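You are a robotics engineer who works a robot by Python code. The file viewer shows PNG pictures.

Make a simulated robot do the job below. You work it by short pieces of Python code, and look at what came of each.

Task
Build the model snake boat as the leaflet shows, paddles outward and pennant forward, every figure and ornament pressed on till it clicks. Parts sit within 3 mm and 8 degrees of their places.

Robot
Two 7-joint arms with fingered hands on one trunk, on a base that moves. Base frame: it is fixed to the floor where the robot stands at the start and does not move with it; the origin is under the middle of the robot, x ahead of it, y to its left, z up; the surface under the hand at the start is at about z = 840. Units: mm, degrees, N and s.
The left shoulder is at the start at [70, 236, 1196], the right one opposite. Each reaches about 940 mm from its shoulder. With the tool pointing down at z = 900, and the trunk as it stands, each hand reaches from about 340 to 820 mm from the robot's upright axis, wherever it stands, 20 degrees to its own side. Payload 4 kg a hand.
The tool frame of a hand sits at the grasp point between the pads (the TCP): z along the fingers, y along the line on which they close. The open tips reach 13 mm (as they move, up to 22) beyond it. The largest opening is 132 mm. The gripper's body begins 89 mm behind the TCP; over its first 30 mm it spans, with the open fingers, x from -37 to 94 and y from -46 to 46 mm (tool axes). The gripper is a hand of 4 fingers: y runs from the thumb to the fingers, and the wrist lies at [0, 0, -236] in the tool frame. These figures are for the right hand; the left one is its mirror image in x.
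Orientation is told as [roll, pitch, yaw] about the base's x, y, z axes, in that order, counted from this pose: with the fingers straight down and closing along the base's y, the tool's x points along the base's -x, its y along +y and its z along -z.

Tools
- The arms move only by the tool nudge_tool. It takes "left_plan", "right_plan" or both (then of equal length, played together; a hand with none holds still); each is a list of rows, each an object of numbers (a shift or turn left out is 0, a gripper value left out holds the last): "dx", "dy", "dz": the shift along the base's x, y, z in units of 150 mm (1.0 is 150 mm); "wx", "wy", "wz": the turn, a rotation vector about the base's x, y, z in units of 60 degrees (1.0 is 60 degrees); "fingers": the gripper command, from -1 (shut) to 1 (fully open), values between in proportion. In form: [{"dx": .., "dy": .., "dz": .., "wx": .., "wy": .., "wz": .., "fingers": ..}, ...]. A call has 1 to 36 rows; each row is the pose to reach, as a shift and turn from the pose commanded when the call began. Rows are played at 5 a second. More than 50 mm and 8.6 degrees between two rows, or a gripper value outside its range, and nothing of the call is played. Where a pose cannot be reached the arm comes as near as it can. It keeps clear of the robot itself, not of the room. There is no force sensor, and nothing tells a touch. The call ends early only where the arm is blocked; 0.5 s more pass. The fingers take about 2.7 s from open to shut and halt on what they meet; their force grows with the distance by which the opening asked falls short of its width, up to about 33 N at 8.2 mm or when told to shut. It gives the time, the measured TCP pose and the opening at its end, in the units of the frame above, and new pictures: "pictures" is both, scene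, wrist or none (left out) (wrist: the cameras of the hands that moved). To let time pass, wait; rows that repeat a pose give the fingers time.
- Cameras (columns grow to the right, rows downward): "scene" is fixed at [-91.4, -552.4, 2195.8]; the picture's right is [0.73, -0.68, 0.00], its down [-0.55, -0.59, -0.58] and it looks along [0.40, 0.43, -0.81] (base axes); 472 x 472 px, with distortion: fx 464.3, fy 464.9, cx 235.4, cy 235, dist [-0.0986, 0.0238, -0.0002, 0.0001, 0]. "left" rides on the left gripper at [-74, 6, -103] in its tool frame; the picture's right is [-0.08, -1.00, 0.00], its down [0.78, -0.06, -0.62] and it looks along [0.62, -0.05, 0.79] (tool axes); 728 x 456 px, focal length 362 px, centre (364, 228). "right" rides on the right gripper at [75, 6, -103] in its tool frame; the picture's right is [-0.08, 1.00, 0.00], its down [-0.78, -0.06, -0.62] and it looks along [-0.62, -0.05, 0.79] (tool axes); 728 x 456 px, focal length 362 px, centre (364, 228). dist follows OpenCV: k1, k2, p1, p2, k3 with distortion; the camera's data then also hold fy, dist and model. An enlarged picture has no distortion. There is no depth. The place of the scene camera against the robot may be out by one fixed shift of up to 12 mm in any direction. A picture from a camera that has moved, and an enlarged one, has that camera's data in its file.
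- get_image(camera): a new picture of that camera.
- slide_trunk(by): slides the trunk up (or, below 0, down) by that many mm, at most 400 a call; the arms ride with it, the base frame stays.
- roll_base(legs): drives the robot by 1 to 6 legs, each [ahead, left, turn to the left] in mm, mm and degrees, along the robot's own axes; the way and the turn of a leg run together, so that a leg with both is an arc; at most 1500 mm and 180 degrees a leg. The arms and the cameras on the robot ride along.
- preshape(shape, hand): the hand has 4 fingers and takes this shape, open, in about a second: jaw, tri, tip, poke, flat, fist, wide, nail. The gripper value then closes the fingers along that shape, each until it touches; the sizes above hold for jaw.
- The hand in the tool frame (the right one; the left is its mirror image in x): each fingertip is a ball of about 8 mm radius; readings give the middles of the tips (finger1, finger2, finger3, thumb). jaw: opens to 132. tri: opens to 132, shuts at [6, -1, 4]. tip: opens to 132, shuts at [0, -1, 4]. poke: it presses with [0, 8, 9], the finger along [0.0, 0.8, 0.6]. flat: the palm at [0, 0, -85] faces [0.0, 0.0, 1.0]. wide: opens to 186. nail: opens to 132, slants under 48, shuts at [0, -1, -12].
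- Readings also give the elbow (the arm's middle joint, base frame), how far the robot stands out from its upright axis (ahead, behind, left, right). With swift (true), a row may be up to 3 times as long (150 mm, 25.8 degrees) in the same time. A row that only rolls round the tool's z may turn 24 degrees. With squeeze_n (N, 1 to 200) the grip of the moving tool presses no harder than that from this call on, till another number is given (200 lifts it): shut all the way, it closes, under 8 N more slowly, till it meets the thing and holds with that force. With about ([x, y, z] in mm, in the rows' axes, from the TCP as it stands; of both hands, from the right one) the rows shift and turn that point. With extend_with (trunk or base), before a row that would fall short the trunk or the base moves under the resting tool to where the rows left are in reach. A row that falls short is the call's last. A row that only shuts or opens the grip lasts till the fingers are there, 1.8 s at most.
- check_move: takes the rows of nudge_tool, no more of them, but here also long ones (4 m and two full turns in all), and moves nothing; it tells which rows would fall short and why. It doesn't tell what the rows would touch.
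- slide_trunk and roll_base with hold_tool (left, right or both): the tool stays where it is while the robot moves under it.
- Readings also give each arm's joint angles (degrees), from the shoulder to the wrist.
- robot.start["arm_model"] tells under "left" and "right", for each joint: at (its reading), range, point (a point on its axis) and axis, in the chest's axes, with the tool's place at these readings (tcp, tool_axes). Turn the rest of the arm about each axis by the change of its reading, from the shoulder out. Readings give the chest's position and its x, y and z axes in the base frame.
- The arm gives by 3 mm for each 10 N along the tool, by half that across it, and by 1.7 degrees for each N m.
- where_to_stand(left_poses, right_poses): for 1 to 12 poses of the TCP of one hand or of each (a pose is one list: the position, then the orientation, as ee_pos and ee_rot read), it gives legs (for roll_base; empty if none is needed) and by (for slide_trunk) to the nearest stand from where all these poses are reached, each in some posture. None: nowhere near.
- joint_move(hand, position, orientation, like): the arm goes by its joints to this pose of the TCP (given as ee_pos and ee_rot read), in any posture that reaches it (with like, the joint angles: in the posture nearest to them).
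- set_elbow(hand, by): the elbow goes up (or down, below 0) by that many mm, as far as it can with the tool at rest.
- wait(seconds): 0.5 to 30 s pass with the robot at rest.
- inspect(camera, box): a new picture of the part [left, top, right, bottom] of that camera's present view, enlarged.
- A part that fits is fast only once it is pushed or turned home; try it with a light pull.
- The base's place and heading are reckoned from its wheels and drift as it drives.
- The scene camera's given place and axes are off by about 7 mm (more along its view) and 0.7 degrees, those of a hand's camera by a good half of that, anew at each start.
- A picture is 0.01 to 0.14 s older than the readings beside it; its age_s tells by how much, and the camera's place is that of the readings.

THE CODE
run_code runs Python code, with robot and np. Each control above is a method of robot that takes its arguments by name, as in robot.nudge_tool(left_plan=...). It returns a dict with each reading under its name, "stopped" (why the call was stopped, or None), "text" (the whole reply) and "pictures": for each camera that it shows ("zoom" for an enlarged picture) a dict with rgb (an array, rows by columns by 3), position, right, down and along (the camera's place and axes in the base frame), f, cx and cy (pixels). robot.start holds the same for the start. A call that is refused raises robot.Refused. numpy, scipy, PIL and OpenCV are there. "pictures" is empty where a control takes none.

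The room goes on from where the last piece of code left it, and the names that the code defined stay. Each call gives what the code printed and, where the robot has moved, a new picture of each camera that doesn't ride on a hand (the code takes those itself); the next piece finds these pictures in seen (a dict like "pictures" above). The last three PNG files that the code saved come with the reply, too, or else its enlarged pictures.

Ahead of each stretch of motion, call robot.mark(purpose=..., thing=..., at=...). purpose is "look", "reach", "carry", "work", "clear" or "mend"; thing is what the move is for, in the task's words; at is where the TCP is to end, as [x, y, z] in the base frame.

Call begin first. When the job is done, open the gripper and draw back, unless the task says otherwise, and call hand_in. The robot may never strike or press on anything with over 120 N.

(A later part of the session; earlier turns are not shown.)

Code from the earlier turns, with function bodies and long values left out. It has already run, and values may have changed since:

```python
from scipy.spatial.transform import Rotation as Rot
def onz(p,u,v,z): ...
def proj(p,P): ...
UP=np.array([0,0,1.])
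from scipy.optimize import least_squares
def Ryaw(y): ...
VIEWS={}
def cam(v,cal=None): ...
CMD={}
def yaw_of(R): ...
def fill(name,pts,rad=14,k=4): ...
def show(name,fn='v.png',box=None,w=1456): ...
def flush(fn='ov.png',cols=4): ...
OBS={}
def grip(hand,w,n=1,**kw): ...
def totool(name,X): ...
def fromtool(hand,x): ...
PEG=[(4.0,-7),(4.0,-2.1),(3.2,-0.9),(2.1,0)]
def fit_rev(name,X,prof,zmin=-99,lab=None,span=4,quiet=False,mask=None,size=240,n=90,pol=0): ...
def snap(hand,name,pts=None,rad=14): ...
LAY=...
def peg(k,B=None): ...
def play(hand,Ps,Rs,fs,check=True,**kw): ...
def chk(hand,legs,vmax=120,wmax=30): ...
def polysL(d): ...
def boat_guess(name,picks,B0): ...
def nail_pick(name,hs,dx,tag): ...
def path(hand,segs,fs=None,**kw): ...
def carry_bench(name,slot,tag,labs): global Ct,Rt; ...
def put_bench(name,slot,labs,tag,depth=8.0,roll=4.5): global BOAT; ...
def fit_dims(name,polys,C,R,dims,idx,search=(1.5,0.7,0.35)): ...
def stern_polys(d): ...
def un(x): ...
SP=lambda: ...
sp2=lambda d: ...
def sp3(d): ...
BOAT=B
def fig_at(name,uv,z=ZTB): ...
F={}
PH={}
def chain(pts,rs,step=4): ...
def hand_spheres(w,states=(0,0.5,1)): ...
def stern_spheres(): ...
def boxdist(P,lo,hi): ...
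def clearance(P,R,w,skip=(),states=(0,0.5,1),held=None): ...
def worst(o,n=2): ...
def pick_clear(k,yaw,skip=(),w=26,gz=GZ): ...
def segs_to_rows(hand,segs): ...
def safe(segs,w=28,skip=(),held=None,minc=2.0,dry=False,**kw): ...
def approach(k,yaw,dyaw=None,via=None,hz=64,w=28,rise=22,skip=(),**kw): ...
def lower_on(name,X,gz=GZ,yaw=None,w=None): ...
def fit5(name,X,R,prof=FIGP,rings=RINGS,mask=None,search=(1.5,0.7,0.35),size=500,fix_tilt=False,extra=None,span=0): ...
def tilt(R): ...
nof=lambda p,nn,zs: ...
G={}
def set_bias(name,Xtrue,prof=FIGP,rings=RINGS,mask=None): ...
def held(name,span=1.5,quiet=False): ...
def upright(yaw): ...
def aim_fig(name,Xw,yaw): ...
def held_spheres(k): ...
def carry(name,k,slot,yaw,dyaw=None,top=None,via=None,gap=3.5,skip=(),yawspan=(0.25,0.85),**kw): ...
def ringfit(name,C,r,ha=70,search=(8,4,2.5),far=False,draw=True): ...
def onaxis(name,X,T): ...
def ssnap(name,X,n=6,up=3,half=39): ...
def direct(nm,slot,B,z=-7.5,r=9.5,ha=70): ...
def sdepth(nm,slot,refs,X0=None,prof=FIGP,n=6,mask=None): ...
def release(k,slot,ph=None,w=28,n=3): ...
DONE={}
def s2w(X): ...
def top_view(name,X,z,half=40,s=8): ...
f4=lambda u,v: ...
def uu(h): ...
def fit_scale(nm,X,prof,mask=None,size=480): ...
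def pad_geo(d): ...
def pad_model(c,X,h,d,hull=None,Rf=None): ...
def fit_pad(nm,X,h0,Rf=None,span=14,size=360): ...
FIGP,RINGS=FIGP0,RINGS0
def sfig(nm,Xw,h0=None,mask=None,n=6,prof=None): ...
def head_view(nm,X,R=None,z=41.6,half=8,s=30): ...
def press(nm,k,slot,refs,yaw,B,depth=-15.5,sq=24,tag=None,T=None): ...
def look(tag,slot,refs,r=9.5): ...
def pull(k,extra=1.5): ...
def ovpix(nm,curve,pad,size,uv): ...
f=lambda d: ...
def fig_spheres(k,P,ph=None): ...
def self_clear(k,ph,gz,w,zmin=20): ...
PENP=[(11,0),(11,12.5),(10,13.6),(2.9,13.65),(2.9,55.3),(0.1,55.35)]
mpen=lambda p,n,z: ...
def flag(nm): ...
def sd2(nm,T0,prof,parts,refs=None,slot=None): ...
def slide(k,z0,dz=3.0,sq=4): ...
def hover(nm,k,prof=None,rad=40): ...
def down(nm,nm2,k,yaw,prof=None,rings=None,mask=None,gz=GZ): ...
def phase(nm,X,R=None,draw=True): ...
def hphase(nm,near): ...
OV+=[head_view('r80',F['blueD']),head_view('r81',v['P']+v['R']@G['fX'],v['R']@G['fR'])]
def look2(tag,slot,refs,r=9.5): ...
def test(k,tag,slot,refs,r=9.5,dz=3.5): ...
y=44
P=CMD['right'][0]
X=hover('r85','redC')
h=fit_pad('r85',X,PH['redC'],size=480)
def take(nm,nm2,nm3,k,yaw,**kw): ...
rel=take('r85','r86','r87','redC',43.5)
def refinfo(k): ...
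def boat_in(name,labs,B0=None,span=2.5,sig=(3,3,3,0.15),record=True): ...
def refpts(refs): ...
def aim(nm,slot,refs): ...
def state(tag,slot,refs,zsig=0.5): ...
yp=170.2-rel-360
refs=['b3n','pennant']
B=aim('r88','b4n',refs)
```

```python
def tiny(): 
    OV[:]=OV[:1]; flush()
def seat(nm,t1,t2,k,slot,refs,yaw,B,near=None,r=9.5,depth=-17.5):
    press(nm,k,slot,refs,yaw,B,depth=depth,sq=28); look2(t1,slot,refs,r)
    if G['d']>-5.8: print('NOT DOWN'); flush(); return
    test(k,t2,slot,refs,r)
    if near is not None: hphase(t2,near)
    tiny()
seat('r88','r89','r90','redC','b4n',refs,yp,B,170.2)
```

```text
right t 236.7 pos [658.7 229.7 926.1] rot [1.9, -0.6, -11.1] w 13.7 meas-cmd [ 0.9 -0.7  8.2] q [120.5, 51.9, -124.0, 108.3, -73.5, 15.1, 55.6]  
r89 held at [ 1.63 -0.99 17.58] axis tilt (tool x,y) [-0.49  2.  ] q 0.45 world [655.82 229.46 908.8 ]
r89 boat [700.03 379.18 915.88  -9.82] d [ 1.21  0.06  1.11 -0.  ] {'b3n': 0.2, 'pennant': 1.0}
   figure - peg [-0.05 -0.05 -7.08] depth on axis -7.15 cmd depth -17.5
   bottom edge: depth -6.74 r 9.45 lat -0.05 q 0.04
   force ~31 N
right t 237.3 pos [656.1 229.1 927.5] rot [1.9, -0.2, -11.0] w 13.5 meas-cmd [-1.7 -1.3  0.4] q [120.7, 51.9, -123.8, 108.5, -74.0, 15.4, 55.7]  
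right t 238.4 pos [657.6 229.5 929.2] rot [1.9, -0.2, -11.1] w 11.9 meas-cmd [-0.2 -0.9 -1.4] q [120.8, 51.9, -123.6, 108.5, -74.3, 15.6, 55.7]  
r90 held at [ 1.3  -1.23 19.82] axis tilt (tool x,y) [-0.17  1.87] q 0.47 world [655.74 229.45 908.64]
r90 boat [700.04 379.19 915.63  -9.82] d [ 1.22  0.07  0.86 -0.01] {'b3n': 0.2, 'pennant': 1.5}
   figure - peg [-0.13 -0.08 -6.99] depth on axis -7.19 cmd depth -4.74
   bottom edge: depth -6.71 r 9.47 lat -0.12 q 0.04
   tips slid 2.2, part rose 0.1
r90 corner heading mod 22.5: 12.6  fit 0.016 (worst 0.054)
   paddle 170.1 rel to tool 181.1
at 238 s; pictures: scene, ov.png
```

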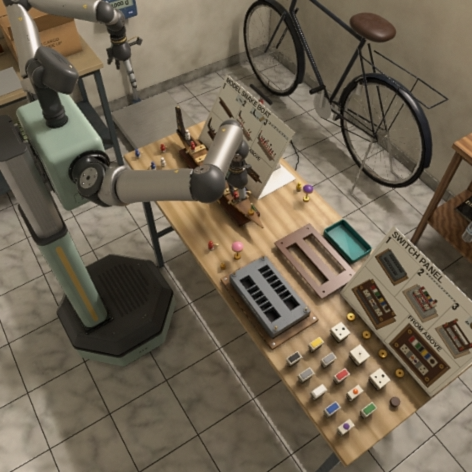

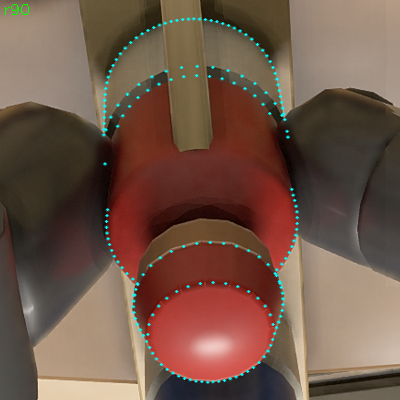

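```python
release('redC','b4n',170)
y=16; print(pick_clear('blueC',y),worst(clearance(peg('b3f')+[0,0,12],Ryaw(-10),15,('b3f',)),4))
P=CMD['right'][0]; print(chk('right',[([P+[0,0,46],np.array([600,450,975.]),F['blueC']+[0,0,90]],y+11),([F['blueC']+[0,0,20]],0),([F['blueC']+[0,0,100],peg('b3f')+[0,0,50]],-10-y),([peg('b3f')+[0,0,5]],0)]))
approach('blueC',y,rise=44,via=[np.array([625,330,985.]),np.array([585,560,975.]),np.array([563,700,945.])],yawspan=(0.3,0.92),dry=True)
```

```text
right t 240.4 pos [656.2 229.8 929.2] rot [1.9, -0.2, -11.0] w 27.1 meas-cmd [-1.6 -0.6 -1.4] q [120.9, 52.0, -123.6, 108.5, -74.4, 15.6, 55.7]  
   tips [[22.7, 103.2, -11.9], [-0.4, 22.4, 5.6], [-22.6, 99.9, -9.6], [0.0, -22.9, 3.5]]
[('blueB', 42.1), ('whiteB', 56.2)] [('blueD', 2.4), ('bench', 6.9), ('hull', 15.0), ('pegs', 18.3)]
16 every row is in reach
rows 21 clear [('redC', 3.6), ('bench', 14.6), ('pegs', 15.0)]
at 240 s; pictures: scene
```

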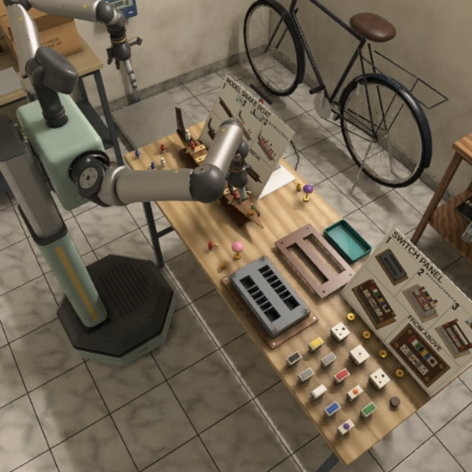

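```python
Fk,PHk=dict(F),dict(PH)
def virt(**kw):
    for k,s in kw.items(): F[k]=peg(s)-[0,0,7.5]; PH[k]={'n':170,'f':-10}.get(s[-1])
def scan(k,slot,y0,rel0,pick0):
    for d in range(-40,41,10):
        a=worst(clearance(peg(slot)+[0,0,10.5],Ryaw(y0+d),15,(slot,k)),2); b=worst(clearance(peg(slot)+[0,0,14],Ryaw(y0+d),25,(slot,k),states=(0,0.5)),1)
        S=fig_spheres(k,[0,0,0],rel0-d)[-20:]; S=S[np.hypot(S[:,0],S[:,1])>9]; Q=np.array([0.5,-1,20])+S[:,:3]*[1,-1,-1]; Hs=hand_spheres(15); sc=(np.linalg.norm(Q[:,None]-Hs[None,:,:3],axis=2)-S[:,3:]-Hs[None,:,3]).min()
        print(k,slot,'d',d,a,b,'paddle %.1f'%sc,'pick',round(pick0+d),pick_clear(k,pick0+d)[:1])
scan('blueC','b3f',-10,180,16); virt(blueC='b3f'); print()
virt(blueA='b1f'); scan('redB','b2n',170,180,0.6); virt(redB='b2n'); print()
scan('blueB','b2f',170,0,-35); virt(blueB='b2f'); print()
F.pop('finial'); scan('redD','b3n',-10,0,168)
F.clear(); F.update(Fk); PH.clear(); PH.update(PHk)
```

```text
blueC b3f d -40 [('bench', 4.8), ('redC', 10.5)] [('bench', 8.9)] paddle 1.7 pick -24 [('blueB', 47.7)]
blueC b3f d -30 [('bench', 5.0), ('redC', 9.9)] [('bench', 9.6)] paddle 4.1 pick -14 [('blueB', 42.8)]
blueC b3f d -20 [('bench', 5.2), ('blueD', 6.8)] [('blueD', 6.6)] paddle 6.1 pick -4 [('blueB', 40.0)]
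blueC b3f d -10 [('blueD', 2.9), ('bench', 5.4)] [('blueD', 2.5)] paddle 7.9 pick 6 [('blueB', 39.8)]
blueC b3f d 0 [('blueD', 1.4), ('bench', 5.5)] [('blueD', 1.0)] paddle 8.0 pick 16 [('blueB', 42.1)]
blueC b3f d 10 [('blueD', 2.8), ('bench', 5.4)] [('blueD', 2.4)] paddle 6.3 pick 26 [('blueB', 46.6)]
blueC b3f d 20 [('bench', 5.3), ('blueD', 6.7)] [('blueD', 6.4)] paddle 4.4 pick 36 [('redB', 51.5)]
blueC b3f d 30 [('bench', 5.0), ('blueD', 11.7)] [('bench', 9.6)] paddle 2.4 pick 46 [('redB', 46.4)]
blueC b3f d 40 [('bench', 4.8), ('hull', 13.5)] [('bench', 8.9)] paddle 0.4 pick 56 [('redB', 43.3)]

redB b2n d -40 [('bench', 4.8), ('blueA', 10.5)] [('bench', 8.9)] paddle 1.7 pick -39 [('hull', 9.5)]
redB b2n d -30 [('bench', 5.0), ('blueA', 9.9)] [('bench', 9.6)] paddle 4.1 pick -29 [('hull', 20.1)]
redB b2n d -20 [('bench', 5.2), ('redA', 6.8)] [('redA', 6.6)] paddle 6.1 pick -19 [('whiteB', 25.4)]
redB b2n d -10 [('redA', 2.9), ('bench', 5.4)] [('redA', 2.5)] paddle 7.9 pick -9 [('whiteB', 30.5)]
redB b2n d 0 [('redA', 1.4), ('bench', 5.5)] [('redA', 1.0)] paddle 8.0 pick 1 [('plinth', 34.1)]
redB b2n d 10 [('redA', 2.8), ('bench', 5.4)] [('redA', 2.4)] paddle 6.3 pick 11 [('hull', 28.9)]
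redB b2n d 20 [('bench', 5.3), ('redA', 6.7)] [('redA', 6.4)] paddle 4.4 pick 21 [('hull', 21.1)]
redB b2n d 30 [('bench', 5.0), ('redA', 11.7)] [('bench', 9.6)] paddle 2.4 pick 31 [('hull', 14.3)]
redB b2n d 40 [('bench', 4.8), ('hull', 13.5)] [('bench', 8.9)] paddle 0.4 pick 41 [('hull', 8.5)]

blueB b2f d -40 [('bench', 4.8), ('redB', 8.5)] [('redB', 8.9)] paddle 1.1 pick -75 [('whiteB', 2.5)]
blueB b2f d -30 [('bench', 5.0), ('blueA', 11.9)] [('bench', 9.6)] paddle 3.1 pick -65 [('whiteB', 7.8)]
blueB b2f d -20 [('bench', 5.2), ('blueA', 6.8)] [('blueA', 6.6)] paddle 5.1 pick -55 [('whiteB', 12.8)]
blueB b2f d -10 [('blueA', 2.9), ('bench', 5.4)] [('blueA', 2.5)] paddle 6.9 pick -45 [('whiteB', 17.7)]
blueB b2f d 0 [('blueA', 1.4), ('bench', 5.5)] [('blueA', 1.0)] paddle 8.6 pick -35 [('whiteB', 21.9)]
blueB b2f d 10 [('blueA', 2.8), ('bench', 5.4)] [('blueA', 2.4)] paddle 8.6 pick -25 [('whiteB', 25.5)]
blueB b2f d 20 [('bench', 5.3), ('blueA', 6.7)] [('blueA', 6.4)] paddle 6.7 pick -15 [('whiteB', 29.0)]
blueB b2f d 30 [('bench', 5.0), ('redA', 9.9)] [('bench', 9.6)] paddle 4.8 pick -5 [('whiteB', 27.5)]
blueB b2f d 40 [('bench', 4.8), ('redB', 7.2)] [('redB', 7.8)] paddle 2.6 pick 5 [('whiteB', 23.8)]

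redD b3n d -40 [('bench', 4.8), ('blueC', 8.5)] [('blueC', 8.9)] paddle 1.1 pick 128 [('panel', 33.4)]
redD b3n d -30 [('bench', 5.0), ('redC', 11.9)] [('bench', 9.6)] paddle 3.1 pick 138 [('panel', 23.7)]
redD b3n d -20 [('bench', 5.2), ('redC', 6.8)] [('redC', 6.6)] paddle 5.1 pick 148 [('panel', 19.0)]
redD b3n d -10 [('redC', 2.9), ('bench', 5.4)] [('redC', 2.5)] paddle 6.9 pick 158 [('panel', 17.5)]
redD b3n d 0 [('redC', 1.4), ('bench', 5.5)] [('redC', 1.0)] paddle 8.6 pick 168 [('pink', 9.3)]
redD b3n d 10 [('redC', 2.8), ('bench', 5.4)] [('redC', 2.4)] paddle 8.6 pick 178 [('pink', -2.6)]
redD b3n d 20 [('bench', 5.3), ('redC', 6.7)] [('redC', 6.4)] paddle 6.7 pick 188 [('pink', -9.7)]
redD b3n d 30 [('bench', 5.0), ('blueD', 9.9)] [('bench', 9.6)] paddle 4.8 pick 198 [('pink', -8.0)]
redD b3n d 40 [('bench', 4.8), ('blueC', 7.2)] [('blueC', 7.8)] paddle 2.6 pick 208 [('pink', 0.9)]
at 240 s; pictures: none, as the robot has not moved
```

```python
y=-6
approach('blueC',y,rise=44,via=[np.array([625,330,985.]),np.array([585,560,975.]),np.array([563,700,945.])],yawspan=(0.3,0.92))
X=hover('r91','blueC'); hd=phase('r91',X); PH['blueC']=16+(hd-16+11.25)%22.5-11.25; print(PH['blueC']); OV.clear(); show('r91',w=900)
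```

```text
rows 21 clear [('redC', 3.6), ('bench', 14.6), ('pegs', 15.0)]
right t 245.8 pos [560.8 719.6 903.6] rot [-0.1, 0.2, -6.2] w 27.1 meas-cmd [-0.7 -1.1 -2.6] q [113.4, -16.7, -104.3, 99.8, -65.2, 18.6, 115.4]  
r91 None [560.1  718.62 841.  ] q 0.40
moved [-0.2 -0.6  0. ]
r91 corner heading mod 22.5: 15.5  fit 0.022 (worst 0.047)
15.5
at 246 s; pictures: scene, v.png
```

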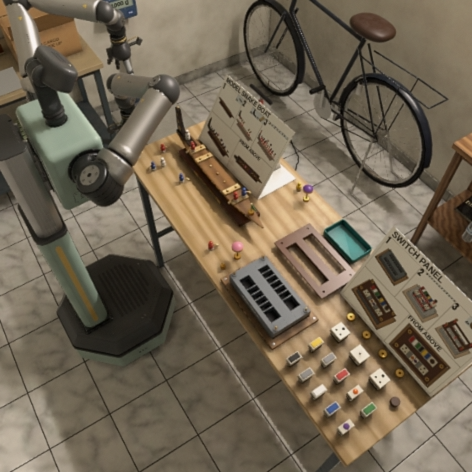

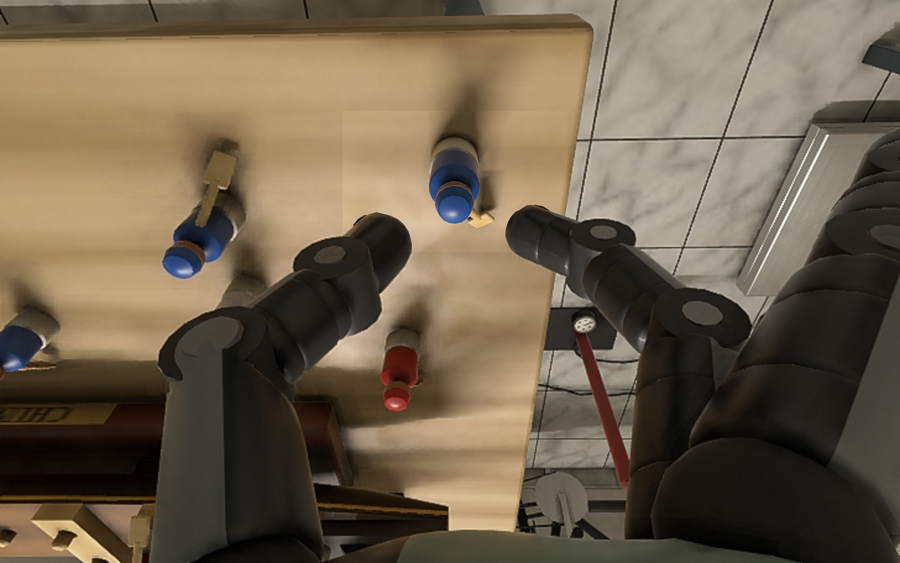

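```python
rel=take('r91','r92','r93','blueC',-6.5); OV[:]=OV[-1:]; flush()
G['ph']=rel+180; yp=-9.8-rel; print(yp)
carry('r93','blueC','b3f',yp,top=990,via=[np.array([590,600,965.]),np.array([660,400,990.])],dry=True)
```

```text
right t 247.3 pos [560.3 719.9 863.9] rot [-0.1, -0.3, -6.1] w 27.1 meas-cmd [-1.  -1.1 -0.9] q [109.3, -18.4, -108.2, 98.7, -63.4, 14.0, 115.2]  
r92 None [557.6  718.43 841.  ] q 0.59
bias [-0.11  0.03  0.06] [-0.74  0.04] at [ 1.77 -1.45 22.41]
right t 249.0 pos [560.3 719.9 864. ] rot [-0.1, -0.4, -6.2] w 14.8 meas-cmd [-1.  -1.1 -0.8] q [109.3, -18.4, -108.2, 98.7, -63.4, 14.0, 115.2]  
   tips [[22.8, 87.6, -0.4], [0.5, 13.7, 3.9], [-23.4, 86.5, 0.0], [0.1, -15.6, 2.8]]
r93 held at [ 2.42 -0.56 20.1 ] axis tilt (tool x,y) [-0.41  3.12] q 0.47 world [557.15 719.36 843.39]
r93 corner heading mod 22.5: 15.4  fit 0.007 (worst 0.051)
   paddle 15.4 rel to tool 21.6
-31.37683264029552
rows 25 clear [('bench', 5.3), ('blueD', 9.9), ('hull', 14.0)]
at 249 s; pictures: scene, ov.png
```

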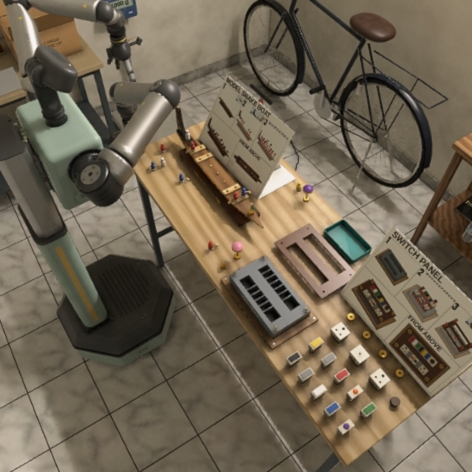

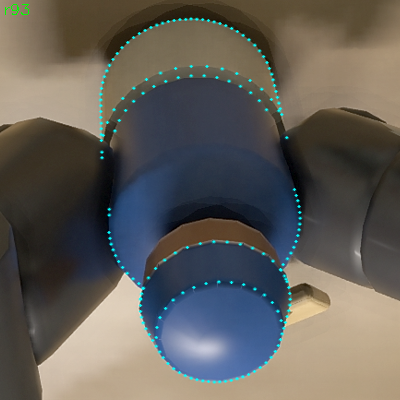

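```python
carry('r93','blueC','b3f',yp,top=990,via=[np.array([590,600,965.]),np.array([660,400,990.])])
refs=['b3n','pur','redC']
B=aim('r94','b3f',refs); rel=hphase('r94',-9.8); flush(); show('r94',w=1100)
```

```text
rows 25 clear [('bench', 5.3), ('blueD', 9.9), ('hull', 14.0)]
right t 255.1 pos [702.8 275.9 938.4] rot [3.0, -0.6, -31.7] w 14.7 meas-cmd [-1.4 -1.4 -2.2] q [121.9, 41.4, -126.1, 103.2, -67.8, 19.3, 81.8]  
r94 held at [ 2.43 -0.49 19.85] axis tilt (tool x,y) [-0.31  3.17] q 0.49 world [701.38 278.26 919.57]
r94 boat [699.5  379.23 916.03  -9.77] d [-1.18  0.23  0.29  0.04] {'b3n': 0.7, 'pur': 0.3, 'redC': 2.9}
fig - peg [1.11 0.63 3.54]
r94 corner heading mod 22.5: 11.6  fit 0.007 (worst 0.049)
   paddle -10.9 rel to tool 20.8
at 255 s; pictures: scene, ov.png, v.png
```

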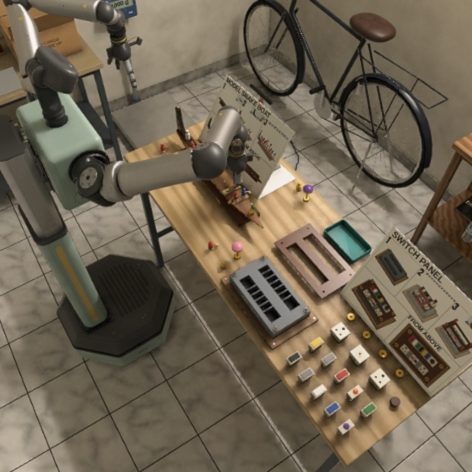

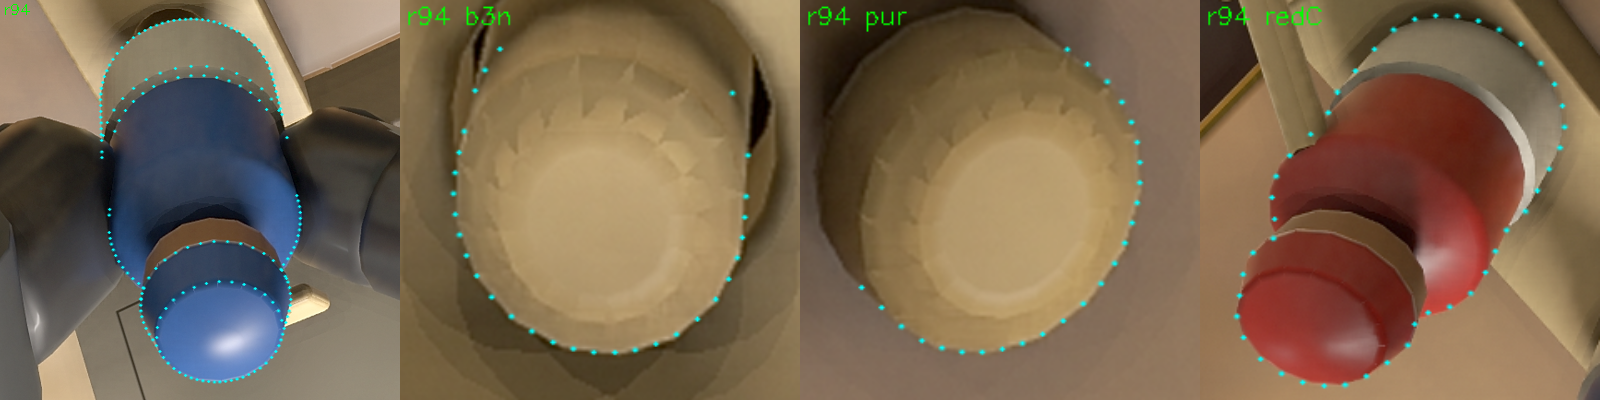

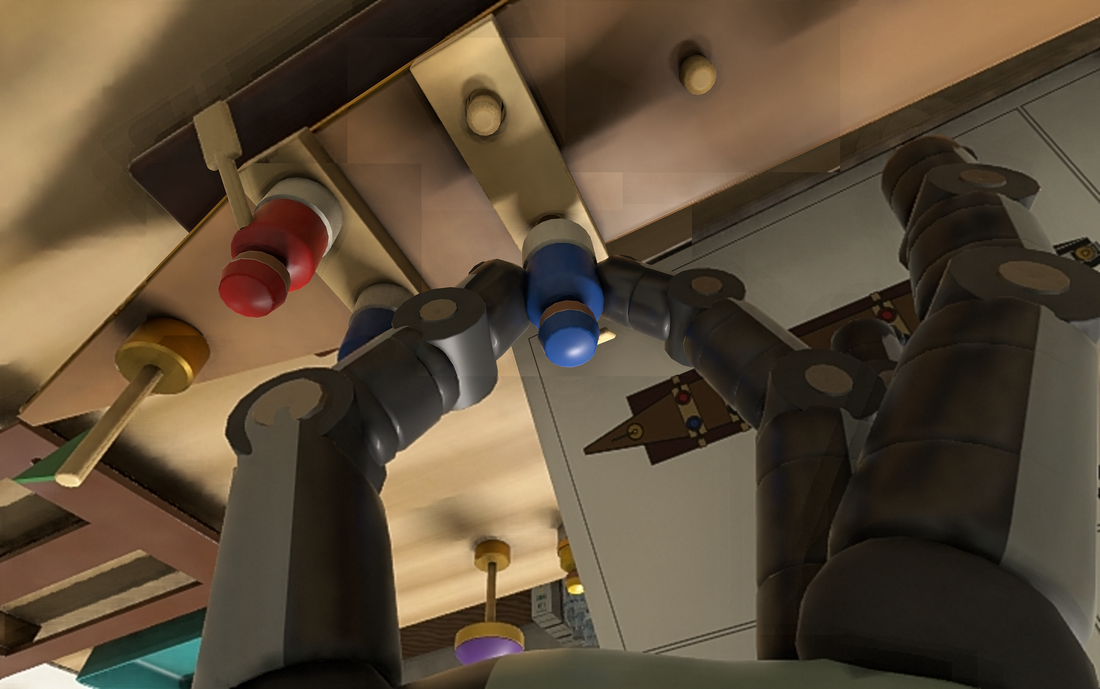

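```python
yp=-9.8-21.2
def preclear(nm,k,slot,yaw,B):
    R_=upright(yaw); Pq=peg(slot)-R_@G['X']+[0,0,-9]; o=clearance(Pq,R_,15,(k,slot)); print('at the press',worst(o,3)); return min(o.values())
assert preclear('r94','blueC','b3f',yp,B)>2.5
seat('r94','r95','r96','blueC','b3f',refs,yp,B,-9.8)
```

```text
at the press [('blueD', 3.8), ('bench', 5.4), ('redC', 9.9)]
right t 257.1 pos [702.3 274.8 927.1] rot [3.5, -0.3, -30.9] w 16.2 meas-cmd [-0.9 -1.7  7.6] q [120.1, 42.0, -126.2, 102.7, -66.7, 18.4, 80.3]  
r95 held at [ 2.45 -0.18 17.95] axis tilt (tool x,y) [-0.21  4.07] q 0.48 world [700.53 277.08 909.47]
r95 boat [699.71 378.78 916.4   -9.78] d [ 0.21 -0.45  0.37 -0.01] {'b3n': 0.4, 'pur': 0.5, 'redC': 0.3}
   figure - peg [ 0.06 -0.09 -6.93] depth on axis -6.76 cmd depth -17.5
   bottom edge: depth -6.79 r 9.44 lat -0.00 q 0.03
   force ~29 N
right t 257.7 pos [701.9 274.4 928.8] rot [3.5, 0.0, -30.9] w 16.1 meas-cmd [-1.3 -2.1  0.6] q [120.3, 42.0, -126.1, 102.8, -67.1, 18.8, 80.3]  
right t 258.8 pos [701.8 275.3 929.3] rot [3.4, 0.0, -30.8] w 14.4 meas-cmd [-1.4 -1.2 -2.4] q [120.5, 42.0, -125.9, 103.0, -67.4, 18.9, 80.4]  
r96 held at [ 2.27 -0.34 20.73] axis tilt (tool x,y) [0.19 3.25] q 0.51 world [700.14 277.38 908.89]
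r96 boat [699.25 379.04 915.91  -9.76] d [-0.25 -0.19 -0.12  0.01] {'b3n': 0.3, 'pur': 0.3, 'redC': 1.7}
   figure - peg [ 0.1  -0.05 -7.02] depth on axis -6.81 cmd depth -5.33
   bottom edge: depth -6.89 r 9.43 lat 0.03 q 0.05
   tips slid 2.8, part rose -0.1
r96 corner heading mod 22.5: 12.0  fit 0.005 (worst 0.049)
   paddle -10.5 rel to tool 20.3
at 259 s; pictures: scene, ov.png
```

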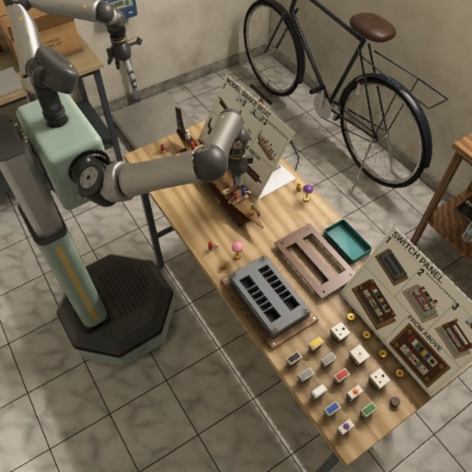

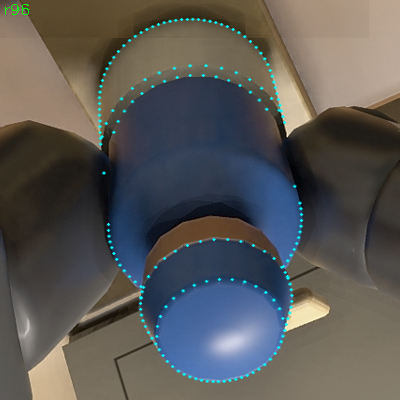

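```python
release('blueC','b3f',-10.5,w=26)
y=152; print(pick_clear('blueA',y),worst(clearance(peg('b1f')+[0,0,11],Ryaw(170),15,('b1f',)),4))
approach('blueA',y,dyaw=183,rise=46,via=[np.array([680,340,990.]),np.array([625,450,975.]),np.array([608,484,940.])],yawspan=(0.17,0.93))
X=hover('r97','blueA'); h=fit_pad('r97',X,PH['blueA'],size=480); hd=phase('r97',X); PH['blueA']=h+(hd-h+11.25)%22.5-11.25; print(PH['blueA']); OV.clear(); show('r97',w=900)
```

```text
right t 260.5 pos [702.3 275.8 931.6] rot [3.4, 0.0, -30.8] w 24.9 meas-cmd [-0.9 -0.7 -0.1] q [120.6, 42.0, -125.9, 103.0, -67.4, 18.9, 80.4]  
   tips [[22.7, 101.5, -12.4], [-0.2, 20.9, 6.4], [-23.0, 101.2, -11.1], [0.3, -22.1, 3.5]]
[('redA', 33.2), ('plinth', 43.1)] [('bench', 6.0), ('pegs', 13.9), ('hull', 14.0), ('redA', 20.5)]
rows 32 clear [('blueC', 2.4), ('blueD', 3.4), ('redC', 9.1)]
right t 267.8 pos [607.1 488.  906.3] rot [-0.3, -0.1, 151.9] w 26.1 meas-cmd [-0.5 -2.1  0.1] q [126.0, 13.5, -126.9, 122.0, -49.2, 16.4, -57.4]  
r97 None [606.53 488.23 841.  ] q 0.24
moved [ 0.1 -0.3  0. ]
r97 paddle heading -28.1 q 1.13
r97 corner heading mod 22.5: 17.2  fit 0.010 (worst 0.047)
-27.749999999999996
at 268 s; pictures: scene, v.png
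```

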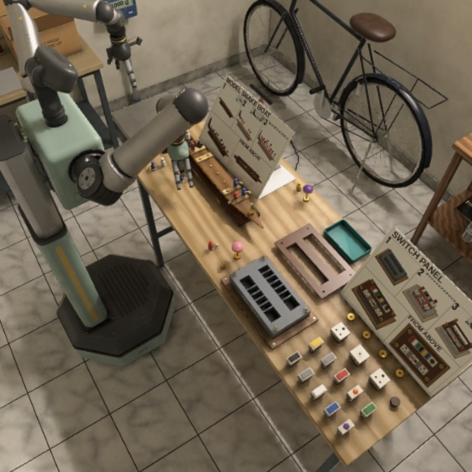

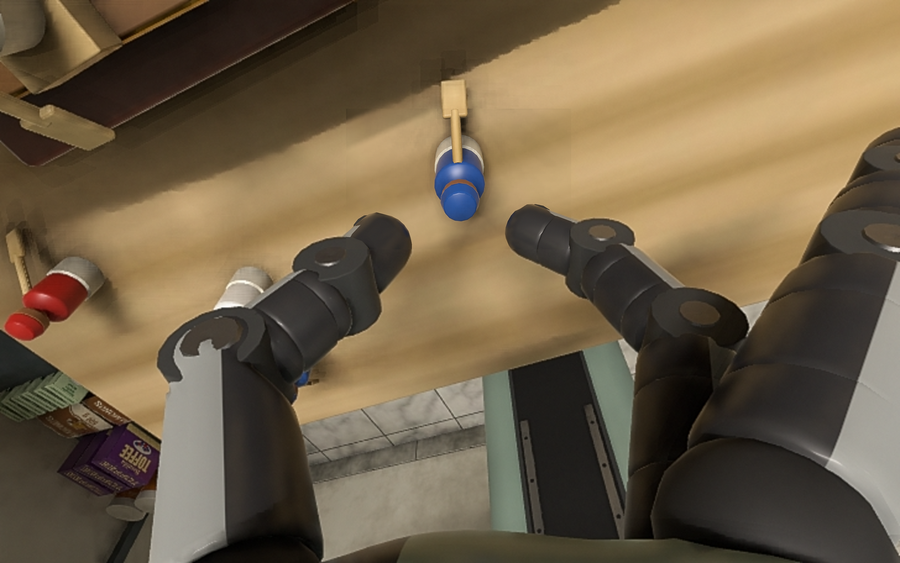

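```python
rel=take('r97','r98','r99','blueA',152.2)
assert rel is not None and abs(G['X'][0])<2.6
G['ph']=rel+180; yp=(-9.8-rel)%360; print(yp)
carry('r99','blueA','b1f',yp,top=1000,via=[np.array([640,497,975.]),np.array([705,517,998.])])
refs=['b2f','s2','whiteA']
B=aim('r100','b1f',refs); rel=hphase('r100',-9.8); flush(); show('r100',w=1000)
```

```text
right t 269.3 pos [605.4 488.2 861.9] rot [0.3, 0.0, 152.2] w 26.1 meas-cmd [-1.1 -0.1 -1. ] q [120.5, 11.5, -129.4, 120.4, -48.2, 11.0, -58.4]  
r98 None [606.39 489.22 841.  ] q 0.68
bias [ 0.18  0.04 -0.77] [ 0.92 -0.43] at [-0.18 -1.83 21.13]
right t 271.0 pos [605.4 488.2 862. ] rot [0.2, 0.0, 152.2] w 12.8 meas-cmd [-1.1 -0.1 -0.9] q [120.5, 11.5, -129.4, 120.4, -48.2, 11.0, -58.3]  
   tips [[23.8, 88.5, -0.9], [0.6, 13.1, 5.2], [-22.1, 88.4, -1.0], [0.3, -15.7, 2.6]]
r99 held at [-0.28 -1.61 19.77] axis tilt (tool x,y) [0.24 2.23] q 0.49 world [606.25 489.13 842.45]
r99 corner heading mod 22.5: 17.5  fit 0.011 (worst 0.051)
   paddle -27.5 rel to tool -179.7
169.9107016697794
rows 12 clear [('bench', 5.3), ('hull', 14.0), ('redA', 17.0)]
right t 273.8 pos [745.1 527.  937.5] rot [2.3, 0.4, 170.1] w 12.8 meas-cmd [-1.  -2.3 -2.8] q [123.5, -1.4, -129.9, 88.3, -52.8, 34.0, -90.0]  
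r100 held at [ 0.03 -1.6  19.38] axis tilt (tool x,y) [0.3  2.33] q 0.47 world [745.2  528.05 918.31]
r100 boat [699.26 378.23 912.92  -9.9 ] d [-1.41 -0.77 -2.82 -0.09] {'b2f': 0.4, 's2': 0.9, 'whiteA': 6.3}
fig - peg [1.57 0.22 5.39]
r100 corner heading mod 22.5: 16.1  fit 0.058 (worst 0.066)
   paddle -6.4 rel to tool -176.5
at 274 s; pictures: scene, ov.png, v.png
```

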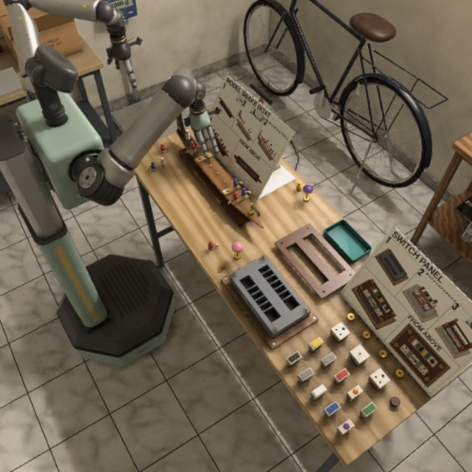

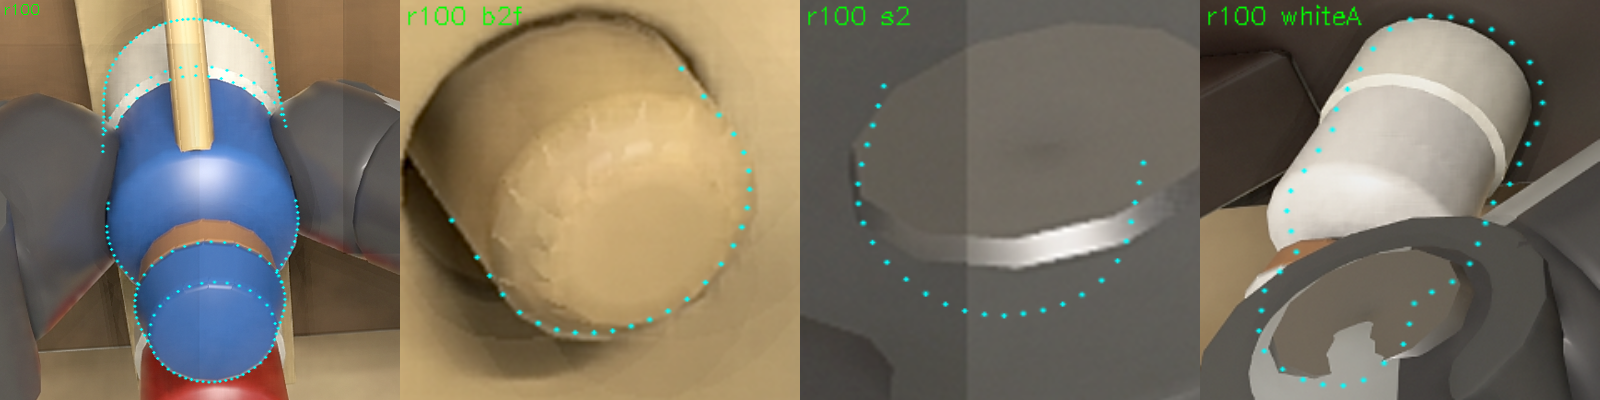

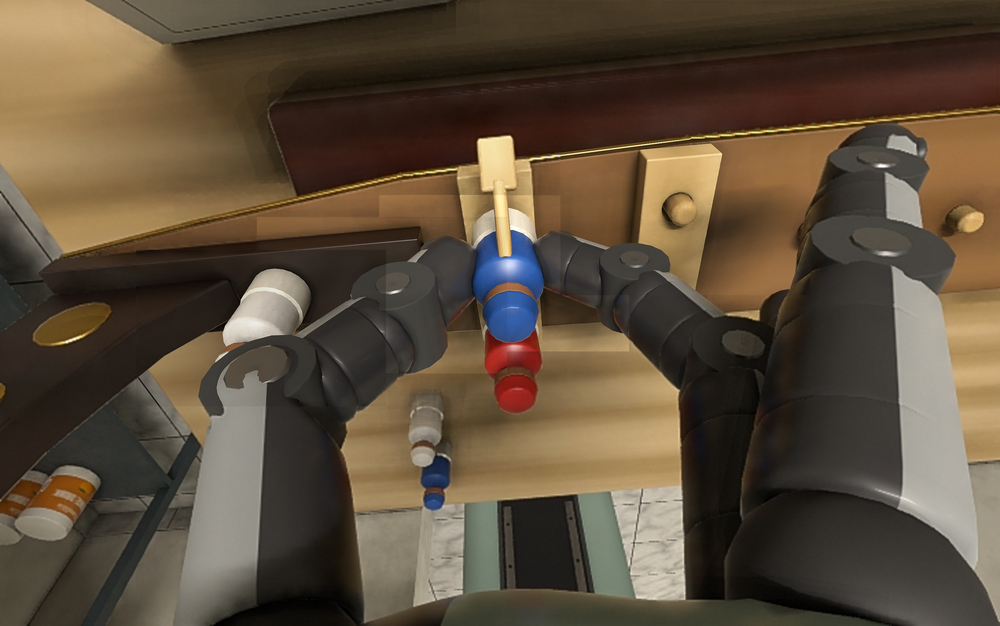

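```python
_fr=fit_rev
def fit_rev(name,X,prof,zmin=-99,lab=None,span=4,quiet=False,mask=None,size=240,n=90,pol=0):
    if G.get('baseonly') and prof is not PEG and mask is None and quiet: mask=lambda p,nn,z:z<10.5; n=200
    return _fr(name,X,prof,zmin,lab,span,quiet,mask,size,n,pol)
G['baseonly']=True
refs=['b2f','sin','whiteA']; fill('r100',refpts(refs),rad=20)
OV.clear(); B=boat_in('r100',refs,span=3); v=VIEWS['r100']; print('fig - peg',(v['P']+v['R']@G['X']-peg('b1f',B)).round(2))
def hpad(nm,near):
    v=VIEWS[nm]; a=v['R']@G['ax']; Rf=Rot.from_rotvec(np.cross(UP,a)).as_matrix(); h=fit_pad(nm,v['P']+v['R']@G['X'],near,Rf=Rf,size=240); return h-yaw_of(v['R'])
rel=hpad('r100',-9.8); flush()
```

```text
r100 boat [701.16 378.98 915.83  -9.77] d [ 0.48 -0.03  0.09  0.04] {'b2f': 1.0, 'sin': 0.7, 'whiteA': 2.7}
fig - peg [-0.   -0.63  2.48]
r100 paddle heading -9.7 q 0.86
at 274 s; pictures: ov.png
```

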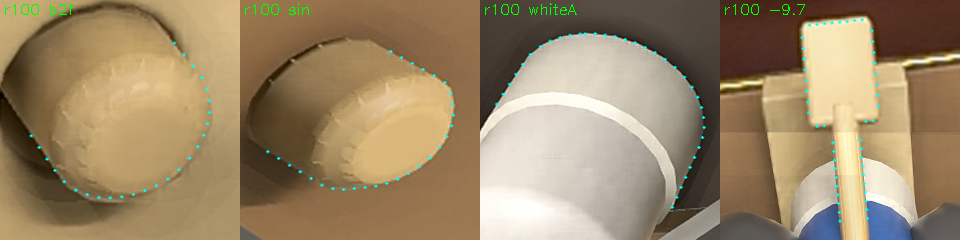

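```python
assert preclear('r100','blueA','b1f',170,B)>2.5
seat('r100','r101','r102','blueA','b1f',refs,170,B); hpad('r102',-9.8); OV.clear()
```

```text
at the press [('bench', 4.9), ('hull', 12.7), ('pegs', 15.6)]
right t 275.7 pos [745.7 529.5 927. ] rot [2.3, 0.6, 169.8] w 13.7 meas-cmd [-0.4 -0.5  6.7] q [122.0, -1.8, -130.2, 87.8, -52.3, 32.7, -89.7]  
r101 held at [-0.25 -0.94 18.11] axis tilt (tool x,y) [0.78 2.26] q 0.45 world [745.   529.73 908.77]
r101 boat [702.01 379.04 917.47  -9.78] d [ 0.85  0.06  1.64 -0.01] {'b2f': 6.0, 'sin': 1.0, 'whiteA': 1.0}
   figure - peg [-1.08  1.   -8.7 ] depth on axis -6.5 cmd depth -17.5
   bottom edge: depth -6.52 r 9.25 lat -0.81 q 0.03
   force ~25 N
right t 276.3 pos [745.1 527.6 927.6] rot [2.2, 0.0, 170.0] w 13.6 meas-cmd [-1.  -2.4 -0.2] q [122.2, -1.8, -130.2, 87.7, -52.4, 33.4, -90.0]  
right t 277.3 pos [745.  528.3 929.6] rot [2.2, 0.0, 170.0] w 13.0 meas-cmd [-1.1 -1.7 -1.7] q [122.4, -1.6, -130.1, 87.9, -52.5, 33.5, -90.0]  
r102 held at [-0.08 -1.12 20.09] axis tilt (tool x,y) [0.19 2.07] q 0.42 world [744.85 529.04 909.27]
r102 boat [701.83 378.45 917.76  -9.77] d [ 0.67 -0.53  1.93 -0.  ] {'b2f': 5.5, 'sin': 0.9, 'whiteA': 1.7}
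   figure - peg [-1.03  0.89 -8.49] depth on axis -6.4 cmd depth -6.47
   bottom edge: depth -6.51 r 9.22 lat -0.68 q 0.06
   tips slid 2.0, part rose 0.2
r102 paddle heading -9.6 q 0.79
at 277 s; pictures: scene, ov.png
```

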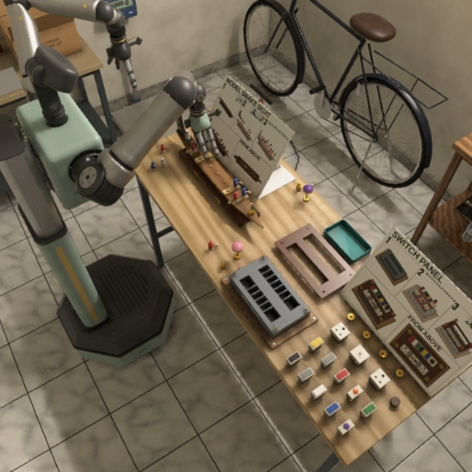

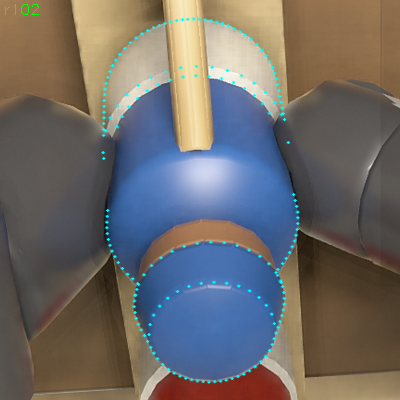

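```python
OV.clear(); B=boat_in('r102',['b2f','sin','whiteA'],G['B'],span=2,sig=(3,3,0.5,0.05))
for nm in ['r101','r102']:
    n0=len(OV); B=boat_in(nm,['b2f','whiteA'],G['B'],span=2,sig=(3,3,1,0.05)); direct(nm,'b1f',B,-6.7); del OV[n0+(2 if nm=='r102' else 0):]
    print(peg('b1f',B),cam(nm)['position']-peg('b1f',B))
flush(cols=5)
```

```text
r102 boat [701.83 378.45 917.76  -9.77] d [ 0.67 -0.53  1.93 -0.  ] {'b2f': 5.5, 'sin': 0.9, 'whiteA': 1.7}
r101 boat [701.2  380.05 915.83  -9.77] d [0.04 1.07 0.   0.  ] {'b2f': 0.1, 'whiteA': 0.4}
   bottom edge: depth -6.65 r 9.38 lat 0.07 q 0.07
[745.23267503 529.75252681 915.82876914] [ 69.61719886 -11.40097262 121.52206693]
r102 boat [700.9  379.27 916.49  -9.78] d [-0.26  0.29  0.67 -0.01] {'b2f': 0.2, 'whiteA': 0.9}
   bottom edge: depth -7.02 r 9.39 lat -0.05 q 0.05
[744.951483   528.9586666  916.49278914] [ 70.82199932 -11.79104352 122.61178694]
at 277 s; pictures: ov.png
```

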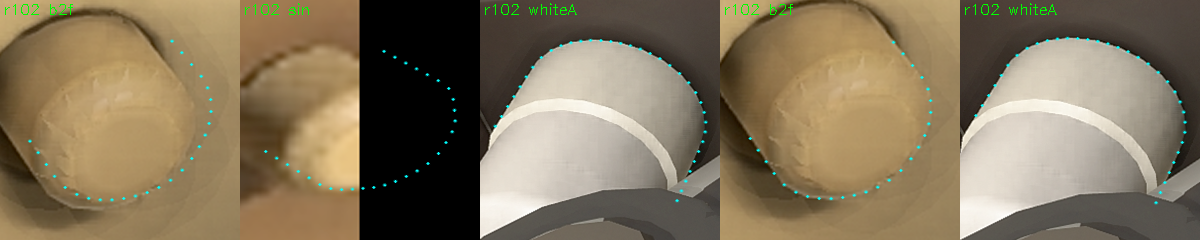

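```python
refs=['b2f','whiteA']; z1=G['X'][2]
play('right',[G['P0']+[0,0,z] for z in (-5.4,-4.4)],[G['R0']]*2,[None]*2)
G['fX']=G['fX']+[0,0,2]; G['X']=G['X']+[0,0,2]; OV.clear(); look('r103','b1f',refs); print('slid',G['X'][2]-z1); tiny()
```

```text
right t 278.2 pos [744.4 528.4 931. ] rot [2.1, 0.1, 170.0] w 12.5 meas-cmd [-1.7 -1.6 -2.4] q [122.6, -1.5, -130.0, 88.0, -52.6, 33.5, -90.0]  
r103 held at [-0.15 -1.07 21.98] axis tilt (tool x,y) [0.16 2.06] q 0.47 world [744.37 529.13 909.3 ]
r103 boat [700.61 379.41 916.23  -9.76] d [-0.55  0.43  0.4   0.01] {'b2f': 0.2, 'whiteA': 2.0}
   figure - peg [-0.25  0.01 -6.92] depth on axis -6.46 cmd depth -4.4
   bottom edge: depth -6.52 r 9.37 lat 0.03 q 0.17
slid 1.8968515506362351
at 278 s; pictures: scene, ov.png
```

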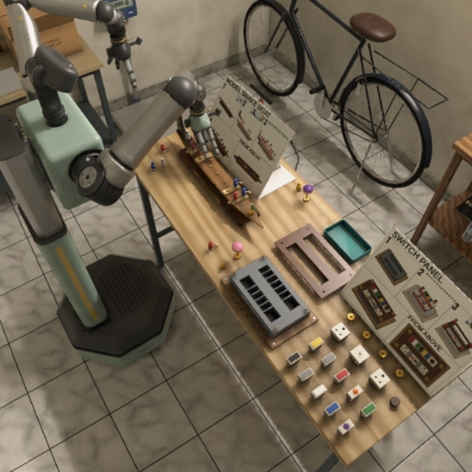

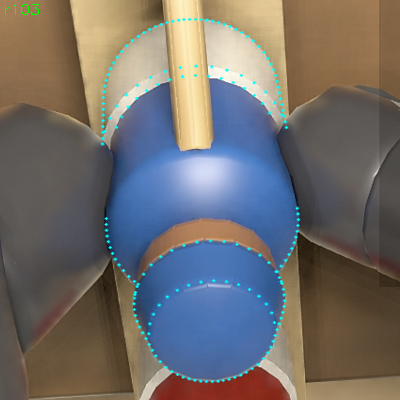

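```python
release('blueA','b1f',-9.7)
for y in range(80,171,10): print(y,pick_clear('whiteB',y))
for y in (70,80,90): print(y,worst(clearance(peg('s2')+[0,0,11],Ryaw(y),15,('s2','whiteB')),4))
```

```text
right t 280.3 pos [745.  528.7 932.1] rot [2.1, 0.1, 170.0] w 27.5 meas-cmd [-1.1 -1.3 -1.3] q [122.7, -1.5, -129.9, 87.9, -52.6, 33.7, -90.0]  
   tips [[22.9, 99.4, -8.1], [0.2, 22.0, 5.2], [-23.1, 101.6, -12.3], [0.1, -23.2, 4.1]]
80 [('blueB', -10.0), ('hull', 33.3)]
90 [('blueB', -6.4), ('hull', 34.0)]
100 [('blueB', -0.6), ('hull', 36.2)]
110 [('blueB', 5.2), ('redB', 33.4)]
120 [('blueB', 10.4), ('redB', 27.6)]
130 [('blueB', 15.3), ('redB', 23.3)]
140 [('blueB', 19.9), ('redB', 21.2)]
150 [('redB', 21.9), ('blueB', 23.7)]
160 [('redB', 25.1), ('blueB', 27.3)]
170 [('blueB', 29.3), ('redB', 30.2)]
70 [('hull', 14.0), ('blueA', 15.7), ('whiteA', 17.3), ('bench', 20.2)]
80 [('hull', 14.0), ('whiteA', 19.6), ('blueA', 19.6), ('redA', 21.3)]
90 [('redA', 12.3), ('hull', 14.0), ('whiteA', 16.8), ('bench', 21.0)]
at 280 s; pictures: scene
```

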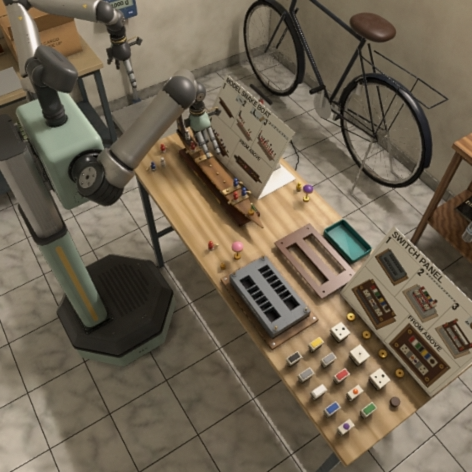

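```python
y=130; PH['whiteB']=None
approach('whiteB',y,rise=46,via=[np.array([690,555,1000.]),np.array([620,598,955.])],yawspan=(0.3,0.92))
X=hover('r104','whiteB')
assert np.linalg.norm(totool('r104',X)[:2])<5
take('r104','r105','r106','whiteB',y); OV[:]=OV[-1:]; flush()
G['ph']=None
carry('r106','whiteB','s2',80,top=1000,via=[np.array([640,596,975.]),np.array([700,578,998.])],dry=True)
```

```text
rows 11 clear [('blueA', 3.8), ('whiteB', 15.3), ('pegs', 16.1)]
right t 283.1 pos [607.2 607.6 905.3] rot [-0.2, 0.1, 129.6] w 27.4 meas-cmd [-0.6 -1.6 -0.9] q [117.4, -0.6, -113.1, 110.1, -58.9, 17.9, -28.1]  
r104 None [607.73 607.32 841.  ] q 0.45
moved [ 1.2 -0.4  0. ]
right t 284.8 pos [606.1 607.  862.3] rot [0.1, -0.1, 130.4] w 27.4 meas-cmd [-1.6 -0.8 -1.8] q [112.8, -2.3, -116.5, 108.5, -57.2, 13.4, -29.4]  
r105 None [606.62 607.63 841.  ] q 0.89
bias [ 0.63  0.03 -1.74] [ 0.97 -1.2 ] at [ 0.29 -0.76 21.47]
right t 286.9 pos [606.6 607.1 862.1] rot [0.1, -0.1, 130.4] w 13.1 meas-cmd [-1.1 -0.7 -2. ] q [112.8, -2.3, -116.5, 108.4, -57.2, 13.4, -29.5]  
   tips [[23.4, 81.9, 1.9], [0.1, 13.7, 5.1], [-22.7, 87.0, 0.5], [-0.1, -15.4, 3.1]]
r106 held at [-0.26 -0.98 21.02] axis tilt (tool x,y) [-0.28  2.24] q 0.45 world [606.91 608.29 841.25]
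rows 13 clear [('hull', 14.0), ('whiteA', 16.2), ('blueB', 16.9)]
at 287 s; pictures: scene, ov.png
```

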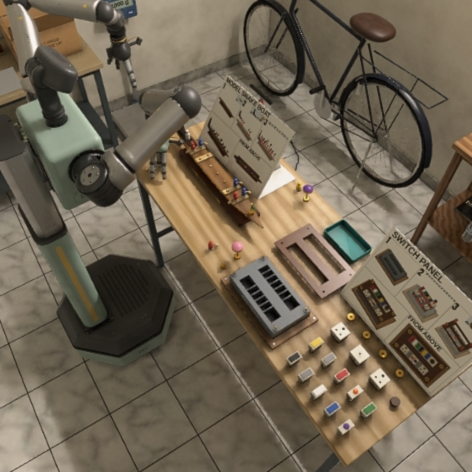

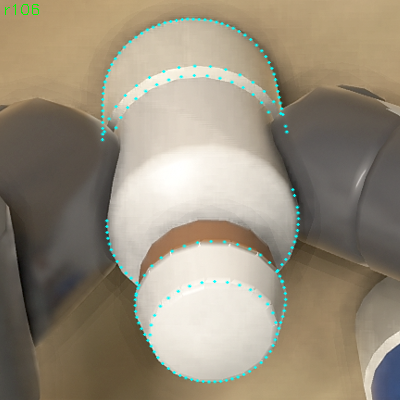

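```python
carry('r106','whiteB','s2',80,top=1000,via=[np.array([640,596,975.]),np.array([700,578,998.])])
refs=['redA','blueA']
B=aim('r107','s2',refs); flush(); show('r107',w=1000)
```

```text
rows 13 clear [('hull', 14.0), ('whiteA', 16.2), ('blueB', 16.9)]
right t 289.9 pos [732.  571.2 940.1] rot [2.2, -0.3, 80.0] w 13.1 meas-cmd [-2.9 -1.1 -1.4] q [114.8, -0.4, -115.5, 82.9, -67.5, 29.7, -5.2]  
r107 held at [-0.04 -1.   20.64] axis tilt (tool x,y) [-0.24  2.29] q 0.50 world [732.85 571.05 919.84]
r107 boat [699.99 377.46 922.34  -9.8 ] d [-0.69 -1.55  6.6  -0.  ] {'redA': 0.6, 'blueA': 0.6}
fig - peg [-0.34  1.44 -2.5 ]
at 290 s; pictures: scene, ov.png, v.png
```

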